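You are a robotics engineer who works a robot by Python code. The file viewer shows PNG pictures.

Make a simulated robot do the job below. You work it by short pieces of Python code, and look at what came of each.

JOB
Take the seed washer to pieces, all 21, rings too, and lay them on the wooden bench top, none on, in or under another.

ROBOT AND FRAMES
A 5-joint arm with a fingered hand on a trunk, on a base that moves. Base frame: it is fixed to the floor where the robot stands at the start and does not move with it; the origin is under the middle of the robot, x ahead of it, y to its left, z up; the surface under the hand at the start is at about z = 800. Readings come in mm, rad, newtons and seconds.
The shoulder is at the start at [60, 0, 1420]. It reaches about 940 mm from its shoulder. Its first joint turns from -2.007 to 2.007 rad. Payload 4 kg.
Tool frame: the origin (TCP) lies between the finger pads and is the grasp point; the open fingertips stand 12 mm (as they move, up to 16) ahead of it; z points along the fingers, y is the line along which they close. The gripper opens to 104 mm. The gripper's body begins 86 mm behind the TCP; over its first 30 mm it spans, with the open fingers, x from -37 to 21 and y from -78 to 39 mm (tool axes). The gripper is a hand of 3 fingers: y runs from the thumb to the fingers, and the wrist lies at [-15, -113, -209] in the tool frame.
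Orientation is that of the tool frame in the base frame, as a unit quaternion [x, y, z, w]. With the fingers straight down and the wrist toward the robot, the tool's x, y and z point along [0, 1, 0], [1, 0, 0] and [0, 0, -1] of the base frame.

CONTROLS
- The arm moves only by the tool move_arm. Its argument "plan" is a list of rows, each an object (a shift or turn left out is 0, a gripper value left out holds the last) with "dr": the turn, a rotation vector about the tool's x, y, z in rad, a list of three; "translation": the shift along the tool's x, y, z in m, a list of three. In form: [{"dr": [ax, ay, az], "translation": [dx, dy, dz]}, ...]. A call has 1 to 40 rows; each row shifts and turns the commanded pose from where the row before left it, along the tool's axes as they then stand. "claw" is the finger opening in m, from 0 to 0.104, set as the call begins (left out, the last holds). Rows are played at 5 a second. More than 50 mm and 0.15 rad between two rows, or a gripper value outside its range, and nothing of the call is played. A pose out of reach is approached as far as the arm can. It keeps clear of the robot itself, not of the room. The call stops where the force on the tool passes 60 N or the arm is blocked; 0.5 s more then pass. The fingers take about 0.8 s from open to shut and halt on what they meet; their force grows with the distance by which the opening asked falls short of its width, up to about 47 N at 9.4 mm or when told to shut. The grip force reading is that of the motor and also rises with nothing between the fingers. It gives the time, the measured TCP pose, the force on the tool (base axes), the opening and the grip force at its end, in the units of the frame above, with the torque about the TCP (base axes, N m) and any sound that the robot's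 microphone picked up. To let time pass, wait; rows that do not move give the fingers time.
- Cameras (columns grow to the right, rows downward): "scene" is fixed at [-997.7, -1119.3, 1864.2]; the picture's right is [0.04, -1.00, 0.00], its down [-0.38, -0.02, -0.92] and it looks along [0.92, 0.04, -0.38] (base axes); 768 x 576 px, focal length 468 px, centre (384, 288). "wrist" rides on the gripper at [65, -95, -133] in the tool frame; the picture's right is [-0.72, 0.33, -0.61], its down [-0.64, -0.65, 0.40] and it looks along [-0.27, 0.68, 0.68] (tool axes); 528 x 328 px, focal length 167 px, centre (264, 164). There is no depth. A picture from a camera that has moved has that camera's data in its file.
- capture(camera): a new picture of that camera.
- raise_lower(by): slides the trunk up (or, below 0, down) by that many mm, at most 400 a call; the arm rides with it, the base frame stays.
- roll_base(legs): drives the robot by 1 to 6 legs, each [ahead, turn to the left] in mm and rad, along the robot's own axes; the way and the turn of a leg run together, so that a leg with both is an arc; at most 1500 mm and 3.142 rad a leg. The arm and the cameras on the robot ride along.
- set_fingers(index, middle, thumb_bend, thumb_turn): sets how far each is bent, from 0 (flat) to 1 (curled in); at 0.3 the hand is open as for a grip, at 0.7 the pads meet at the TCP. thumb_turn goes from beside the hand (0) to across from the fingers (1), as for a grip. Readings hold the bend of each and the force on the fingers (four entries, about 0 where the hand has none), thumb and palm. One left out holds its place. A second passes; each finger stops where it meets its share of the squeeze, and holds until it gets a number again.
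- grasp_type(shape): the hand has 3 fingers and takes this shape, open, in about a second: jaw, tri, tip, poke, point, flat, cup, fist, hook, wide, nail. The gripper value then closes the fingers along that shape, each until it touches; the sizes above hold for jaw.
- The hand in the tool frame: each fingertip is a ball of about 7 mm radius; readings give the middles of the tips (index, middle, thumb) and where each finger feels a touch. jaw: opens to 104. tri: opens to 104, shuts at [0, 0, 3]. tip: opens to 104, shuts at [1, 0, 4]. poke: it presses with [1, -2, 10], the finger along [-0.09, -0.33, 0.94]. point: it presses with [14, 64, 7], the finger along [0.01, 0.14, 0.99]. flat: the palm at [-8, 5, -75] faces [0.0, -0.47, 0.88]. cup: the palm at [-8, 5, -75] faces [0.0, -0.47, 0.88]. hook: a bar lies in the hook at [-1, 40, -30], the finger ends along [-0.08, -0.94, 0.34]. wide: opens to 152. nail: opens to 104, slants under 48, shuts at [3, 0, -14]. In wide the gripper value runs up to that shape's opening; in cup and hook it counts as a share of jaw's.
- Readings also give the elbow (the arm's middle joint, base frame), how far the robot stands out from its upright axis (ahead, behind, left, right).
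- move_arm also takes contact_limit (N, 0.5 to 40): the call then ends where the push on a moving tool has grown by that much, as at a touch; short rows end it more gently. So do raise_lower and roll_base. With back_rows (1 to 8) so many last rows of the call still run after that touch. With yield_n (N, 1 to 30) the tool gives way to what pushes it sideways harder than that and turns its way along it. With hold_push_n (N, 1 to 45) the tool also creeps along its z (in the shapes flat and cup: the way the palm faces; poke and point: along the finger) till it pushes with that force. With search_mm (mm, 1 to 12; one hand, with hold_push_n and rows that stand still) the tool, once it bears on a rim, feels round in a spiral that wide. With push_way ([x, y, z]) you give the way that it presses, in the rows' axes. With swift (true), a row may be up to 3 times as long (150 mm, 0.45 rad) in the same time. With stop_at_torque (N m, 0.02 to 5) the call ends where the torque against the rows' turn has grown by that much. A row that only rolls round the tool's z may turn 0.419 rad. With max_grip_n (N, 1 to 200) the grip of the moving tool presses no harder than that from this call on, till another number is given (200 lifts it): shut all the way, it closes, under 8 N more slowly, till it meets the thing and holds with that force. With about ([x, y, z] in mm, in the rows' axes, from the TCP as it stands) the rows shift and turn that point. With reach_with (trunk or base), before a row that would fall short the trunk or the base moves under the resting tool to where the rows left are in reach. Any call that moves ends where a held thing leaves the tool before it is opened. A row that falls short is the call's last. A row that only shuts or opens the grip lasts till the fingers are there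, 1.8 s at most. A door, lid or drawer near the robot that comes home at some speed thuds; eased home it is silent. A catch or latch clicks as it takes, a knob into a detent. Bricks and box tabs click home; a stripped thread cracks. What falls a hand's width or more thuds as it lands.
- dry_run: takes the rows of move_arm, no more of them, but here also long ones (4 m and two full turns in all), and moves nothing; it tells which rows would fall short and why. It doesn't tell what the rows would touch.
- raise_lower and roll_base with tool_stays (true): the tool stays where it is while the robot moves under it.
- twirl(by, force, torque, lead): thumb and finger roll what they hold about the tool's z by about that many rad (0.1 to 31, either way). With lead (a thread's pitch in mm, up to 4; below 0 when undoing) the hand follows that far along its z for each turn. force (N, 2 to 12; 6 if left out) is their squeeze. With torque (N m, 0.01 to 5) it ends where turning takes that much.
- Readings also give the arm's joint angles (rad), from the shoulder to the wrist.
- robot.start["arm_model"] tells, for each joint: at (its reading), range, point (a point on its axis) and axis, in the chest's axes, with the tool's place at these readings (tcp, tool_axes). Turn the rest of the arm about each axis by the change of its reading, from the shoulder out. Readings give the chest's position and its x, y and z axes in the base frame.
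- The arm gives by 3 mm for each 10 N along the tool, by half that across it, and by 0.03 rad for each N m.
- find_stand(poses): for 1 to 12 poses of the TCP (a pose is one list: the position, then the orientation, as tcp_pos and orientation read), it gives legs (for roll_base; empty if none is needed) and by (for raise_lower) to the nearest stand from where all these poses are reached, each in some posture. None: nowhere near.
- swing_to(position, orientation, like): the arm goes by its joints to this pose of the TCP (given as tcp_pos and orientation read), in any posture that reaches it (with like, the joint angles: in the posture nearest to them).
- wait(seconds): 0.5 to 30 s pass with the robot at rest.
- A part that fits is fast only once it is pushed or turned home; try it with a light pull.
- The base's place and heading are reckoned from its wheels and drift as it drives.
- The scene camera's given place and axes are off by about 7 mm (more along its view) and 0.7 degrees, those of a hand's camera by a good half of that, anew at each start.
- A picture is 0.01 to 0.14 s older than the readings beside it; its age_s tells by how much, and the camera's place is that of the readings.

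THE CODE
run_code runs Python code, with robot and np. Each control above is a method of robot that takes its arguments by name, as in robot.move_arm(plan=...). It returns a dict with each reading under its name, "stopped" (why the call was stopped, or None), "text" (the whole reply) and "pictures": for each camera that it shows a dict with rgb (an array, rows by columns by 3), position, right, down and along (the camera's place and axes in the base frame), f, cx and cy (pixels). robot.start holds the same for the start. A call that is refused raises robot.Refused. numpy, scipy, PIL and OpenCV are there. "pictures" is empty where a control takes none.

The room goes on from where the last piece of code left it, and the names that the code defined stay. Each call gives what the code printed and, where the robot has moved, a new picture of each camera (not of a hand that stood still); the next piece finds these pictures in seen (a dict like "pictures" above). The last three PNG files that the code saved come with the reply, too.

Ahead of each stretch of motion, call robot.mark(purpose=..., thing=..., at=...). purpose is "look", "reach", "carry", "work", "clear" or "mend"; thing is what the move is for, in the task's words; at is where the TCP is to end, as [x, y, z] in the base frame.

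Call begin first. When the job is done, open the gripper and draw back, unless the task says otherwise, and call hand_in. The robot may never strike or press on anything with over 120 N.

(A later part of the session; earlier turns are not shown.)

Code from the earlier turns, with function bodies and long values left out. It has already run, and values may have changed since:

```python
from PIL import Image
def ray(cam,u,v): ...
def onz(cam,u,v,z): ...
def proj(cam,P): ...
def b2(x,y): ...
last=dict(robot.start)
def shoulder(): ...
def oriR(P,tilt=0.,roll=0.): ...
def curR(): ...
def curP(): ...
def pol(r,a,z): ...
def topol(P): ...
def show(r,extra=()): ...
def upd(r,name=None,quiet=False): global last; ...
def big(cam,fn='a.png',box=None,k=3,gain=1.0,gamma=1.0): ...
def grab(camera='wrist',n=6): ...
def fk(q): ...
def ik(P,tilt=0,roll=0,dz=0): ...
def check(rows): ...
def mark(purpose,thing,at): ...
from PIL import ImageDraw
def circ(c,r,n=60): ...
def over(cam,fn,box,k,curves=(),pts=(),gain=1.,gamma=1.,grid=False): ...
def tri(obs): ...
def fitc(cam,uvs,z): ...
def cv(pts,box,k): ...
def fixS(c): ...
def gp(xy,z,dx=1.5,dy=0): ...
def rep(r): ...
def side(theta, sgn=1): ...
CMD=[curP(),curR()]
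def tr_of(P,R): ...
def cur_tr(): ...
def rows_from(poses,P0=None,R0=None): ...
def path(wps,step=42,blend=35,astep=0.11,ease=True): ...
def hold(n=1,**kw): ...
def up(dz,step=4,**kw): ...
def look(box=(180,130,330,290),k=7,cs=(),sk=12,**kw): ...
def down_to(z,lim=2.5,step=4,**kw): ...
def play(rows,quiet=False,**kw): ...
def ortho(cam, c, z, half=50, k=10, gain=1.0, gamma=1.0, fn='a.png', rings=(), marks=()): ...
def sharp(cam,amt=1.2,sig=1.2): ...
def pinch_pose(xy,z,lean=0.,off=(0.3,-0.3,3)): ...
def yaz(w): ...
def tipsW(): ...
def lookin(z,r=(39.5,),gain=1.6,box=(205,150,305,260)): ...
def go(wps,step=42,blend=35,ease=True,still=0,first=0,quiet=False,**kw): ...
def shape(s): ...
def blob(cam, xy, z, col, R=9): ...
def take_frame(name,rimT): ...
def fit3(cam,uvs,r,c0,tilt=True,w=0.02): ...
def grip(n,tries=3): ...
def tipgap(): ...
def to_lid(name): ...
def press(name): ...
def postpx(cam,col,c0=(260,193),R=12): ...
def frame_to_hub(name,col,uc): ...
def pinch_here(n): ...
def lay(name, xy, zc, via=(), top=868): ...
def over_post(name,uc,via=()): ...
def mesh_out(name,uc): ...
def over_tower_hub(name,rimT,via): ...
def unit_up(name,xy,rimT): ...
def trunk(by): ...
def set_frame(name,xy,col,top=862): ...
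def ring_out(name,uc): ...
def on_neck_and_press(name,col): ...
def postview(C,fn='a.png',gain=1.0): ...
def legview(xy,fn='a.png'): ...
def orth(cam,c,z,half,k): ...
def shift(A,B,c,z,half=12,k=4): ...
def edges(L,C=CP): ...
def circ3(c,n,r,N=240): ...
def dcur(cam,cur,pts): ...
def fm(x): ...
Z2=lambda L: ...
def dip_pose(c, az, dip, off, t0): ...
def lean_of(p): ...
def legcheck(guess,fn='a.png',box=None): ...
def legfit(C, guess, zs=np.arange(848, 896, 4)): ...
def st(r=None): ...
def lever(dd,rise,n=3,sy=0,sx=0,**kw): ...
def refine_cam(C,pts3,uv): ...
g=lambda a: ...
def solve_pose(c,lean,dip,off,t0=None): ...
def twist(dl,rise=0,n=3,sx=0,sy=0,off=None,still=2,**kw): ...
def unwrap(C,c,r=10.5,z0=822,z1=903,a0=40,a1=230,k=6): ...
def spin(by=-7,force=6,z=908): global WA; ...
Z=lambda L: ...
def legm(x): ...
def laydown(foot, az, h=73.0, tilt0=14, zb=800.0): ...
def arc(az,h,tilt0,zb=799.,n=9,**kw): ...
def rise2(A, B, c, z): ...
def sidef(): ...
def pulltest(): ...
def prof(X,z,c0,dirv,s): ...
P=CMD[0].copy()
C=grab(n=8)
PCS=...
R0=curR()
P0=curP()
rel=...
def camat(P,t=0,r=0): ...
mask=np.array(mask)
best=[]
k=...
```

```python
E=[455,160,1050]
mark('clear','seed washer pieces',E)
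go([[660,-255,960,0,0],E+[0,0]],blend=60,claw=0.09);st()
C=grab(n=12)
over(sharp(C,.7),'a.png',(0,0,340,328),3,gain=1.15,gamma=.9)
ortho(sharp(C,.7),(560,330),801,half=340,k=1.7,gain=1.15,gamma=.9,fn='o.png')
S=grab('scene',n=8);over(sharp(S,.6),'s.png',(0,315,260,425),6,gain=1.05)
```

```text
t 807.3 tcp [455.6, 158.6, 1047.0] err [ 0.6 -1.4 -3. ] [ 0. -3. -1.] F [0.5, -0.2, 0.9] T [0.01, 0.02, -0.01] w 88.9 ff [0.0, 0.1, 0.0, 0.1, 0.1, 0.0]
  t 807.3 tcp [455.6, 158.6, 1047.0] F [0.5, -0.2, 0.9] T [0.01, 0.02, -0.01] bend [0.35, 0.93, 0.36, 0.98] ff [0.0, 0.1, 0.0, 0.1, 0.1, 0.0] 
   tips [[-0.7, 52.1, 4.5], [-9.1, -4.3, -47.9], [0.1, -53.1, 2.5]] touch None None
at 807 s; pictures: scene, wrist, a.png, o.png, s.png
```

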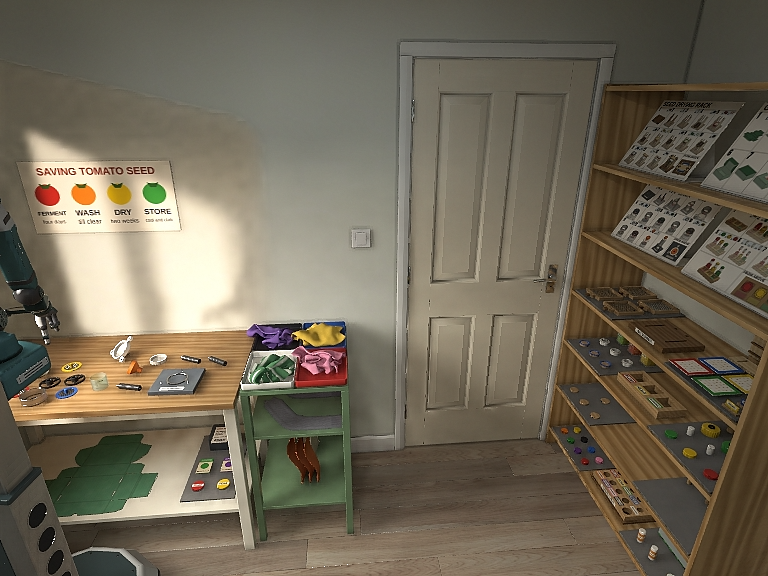

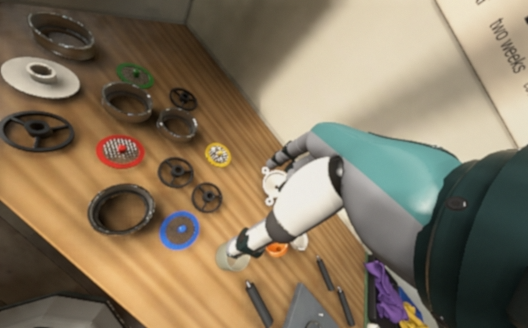

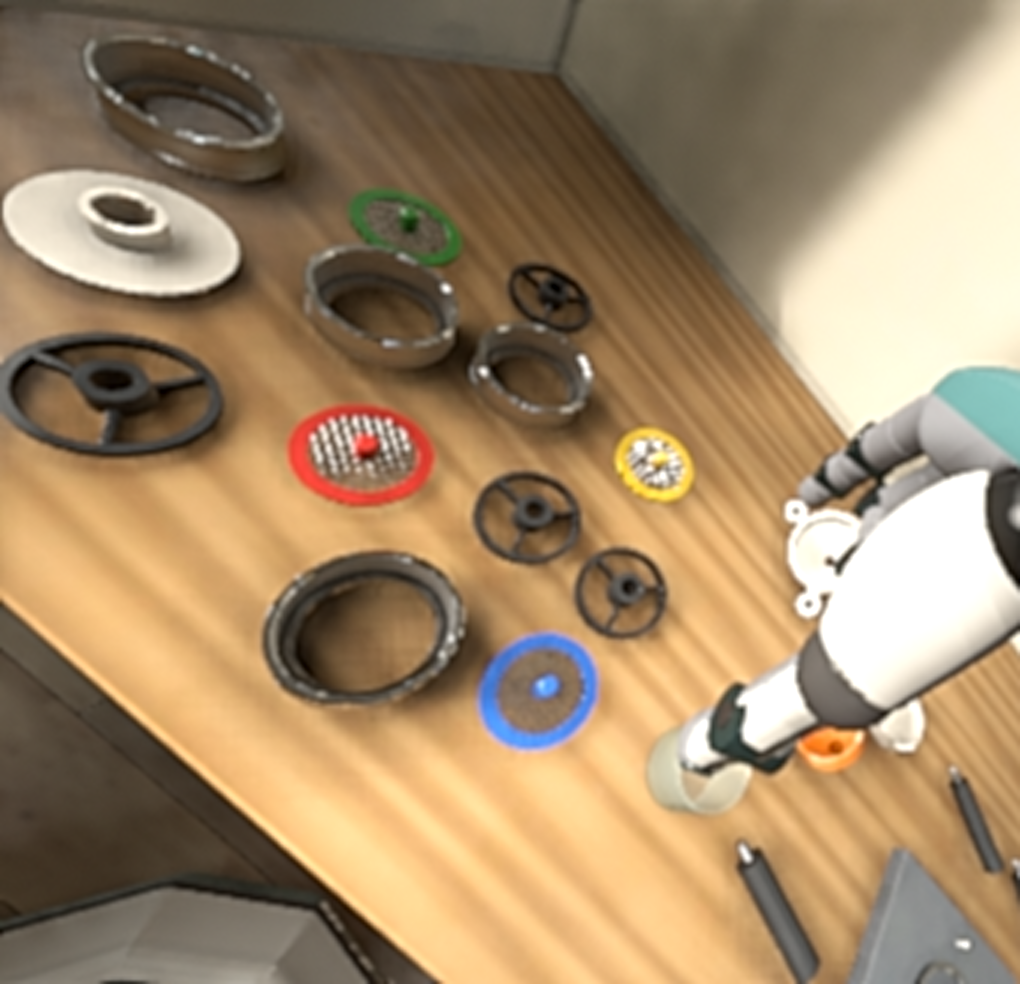

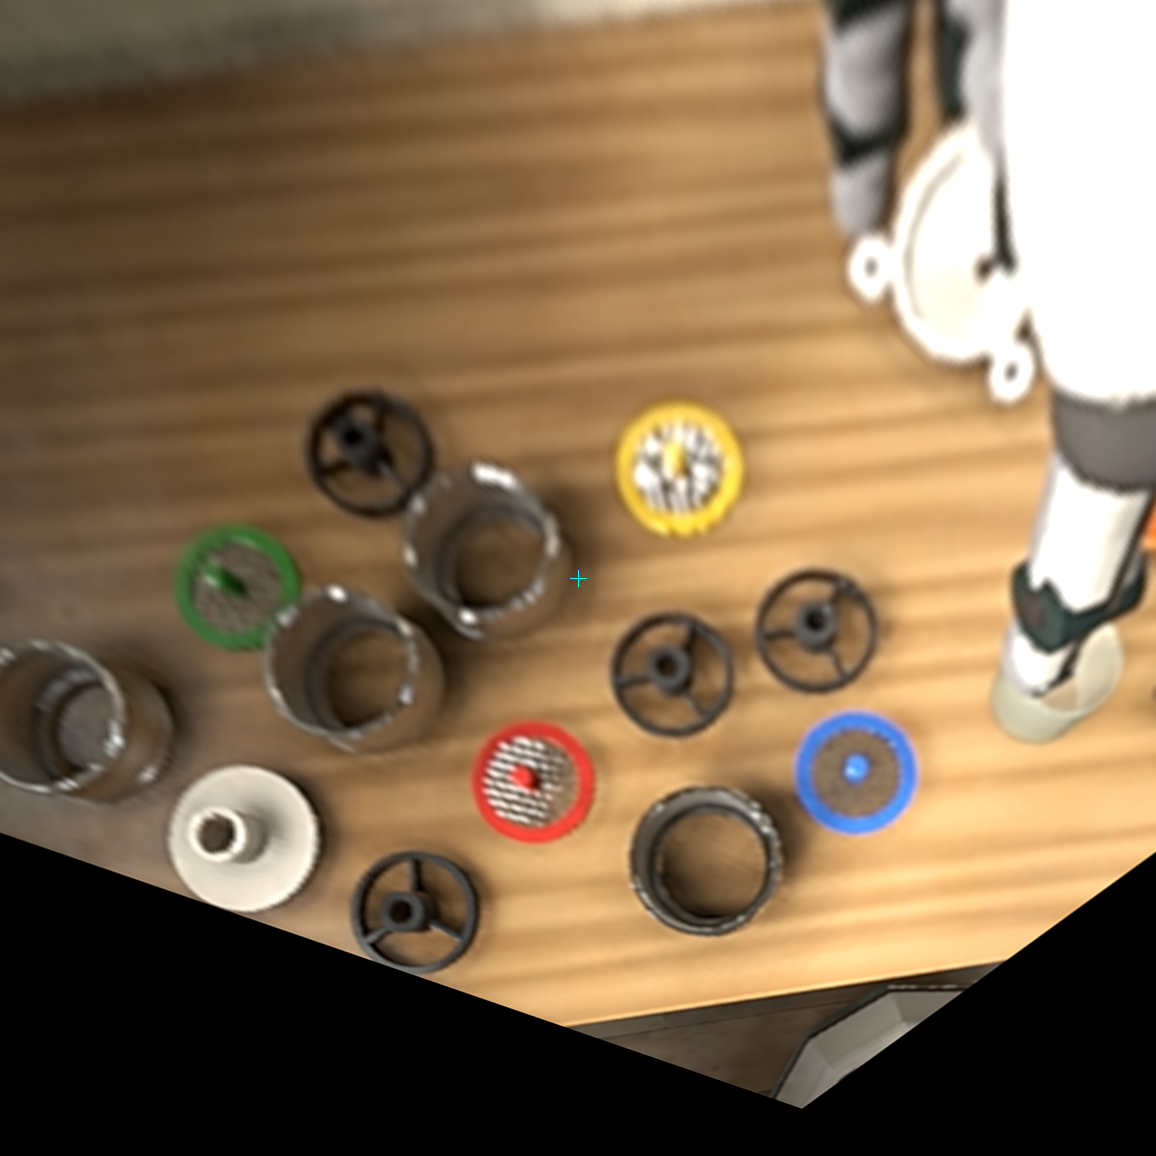

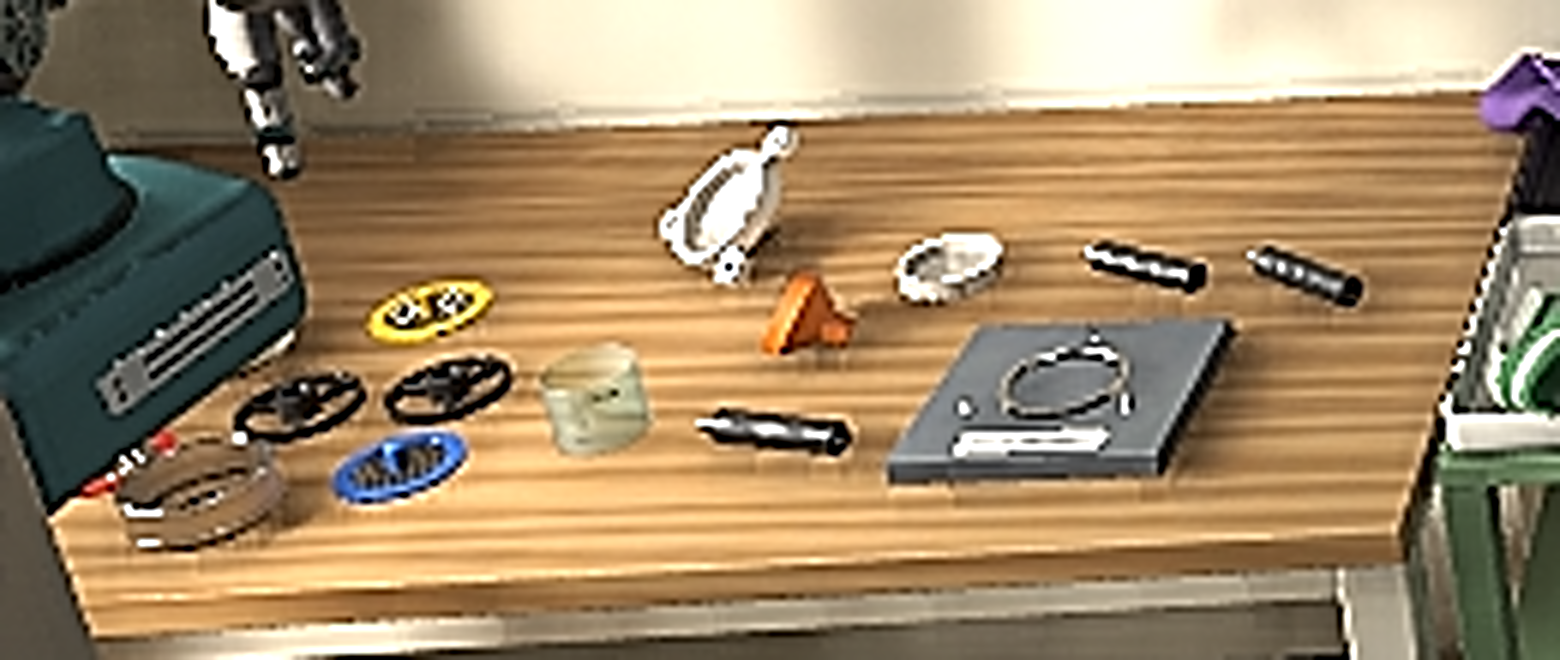

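Request:
hand_in()

```text
Handed in.
```

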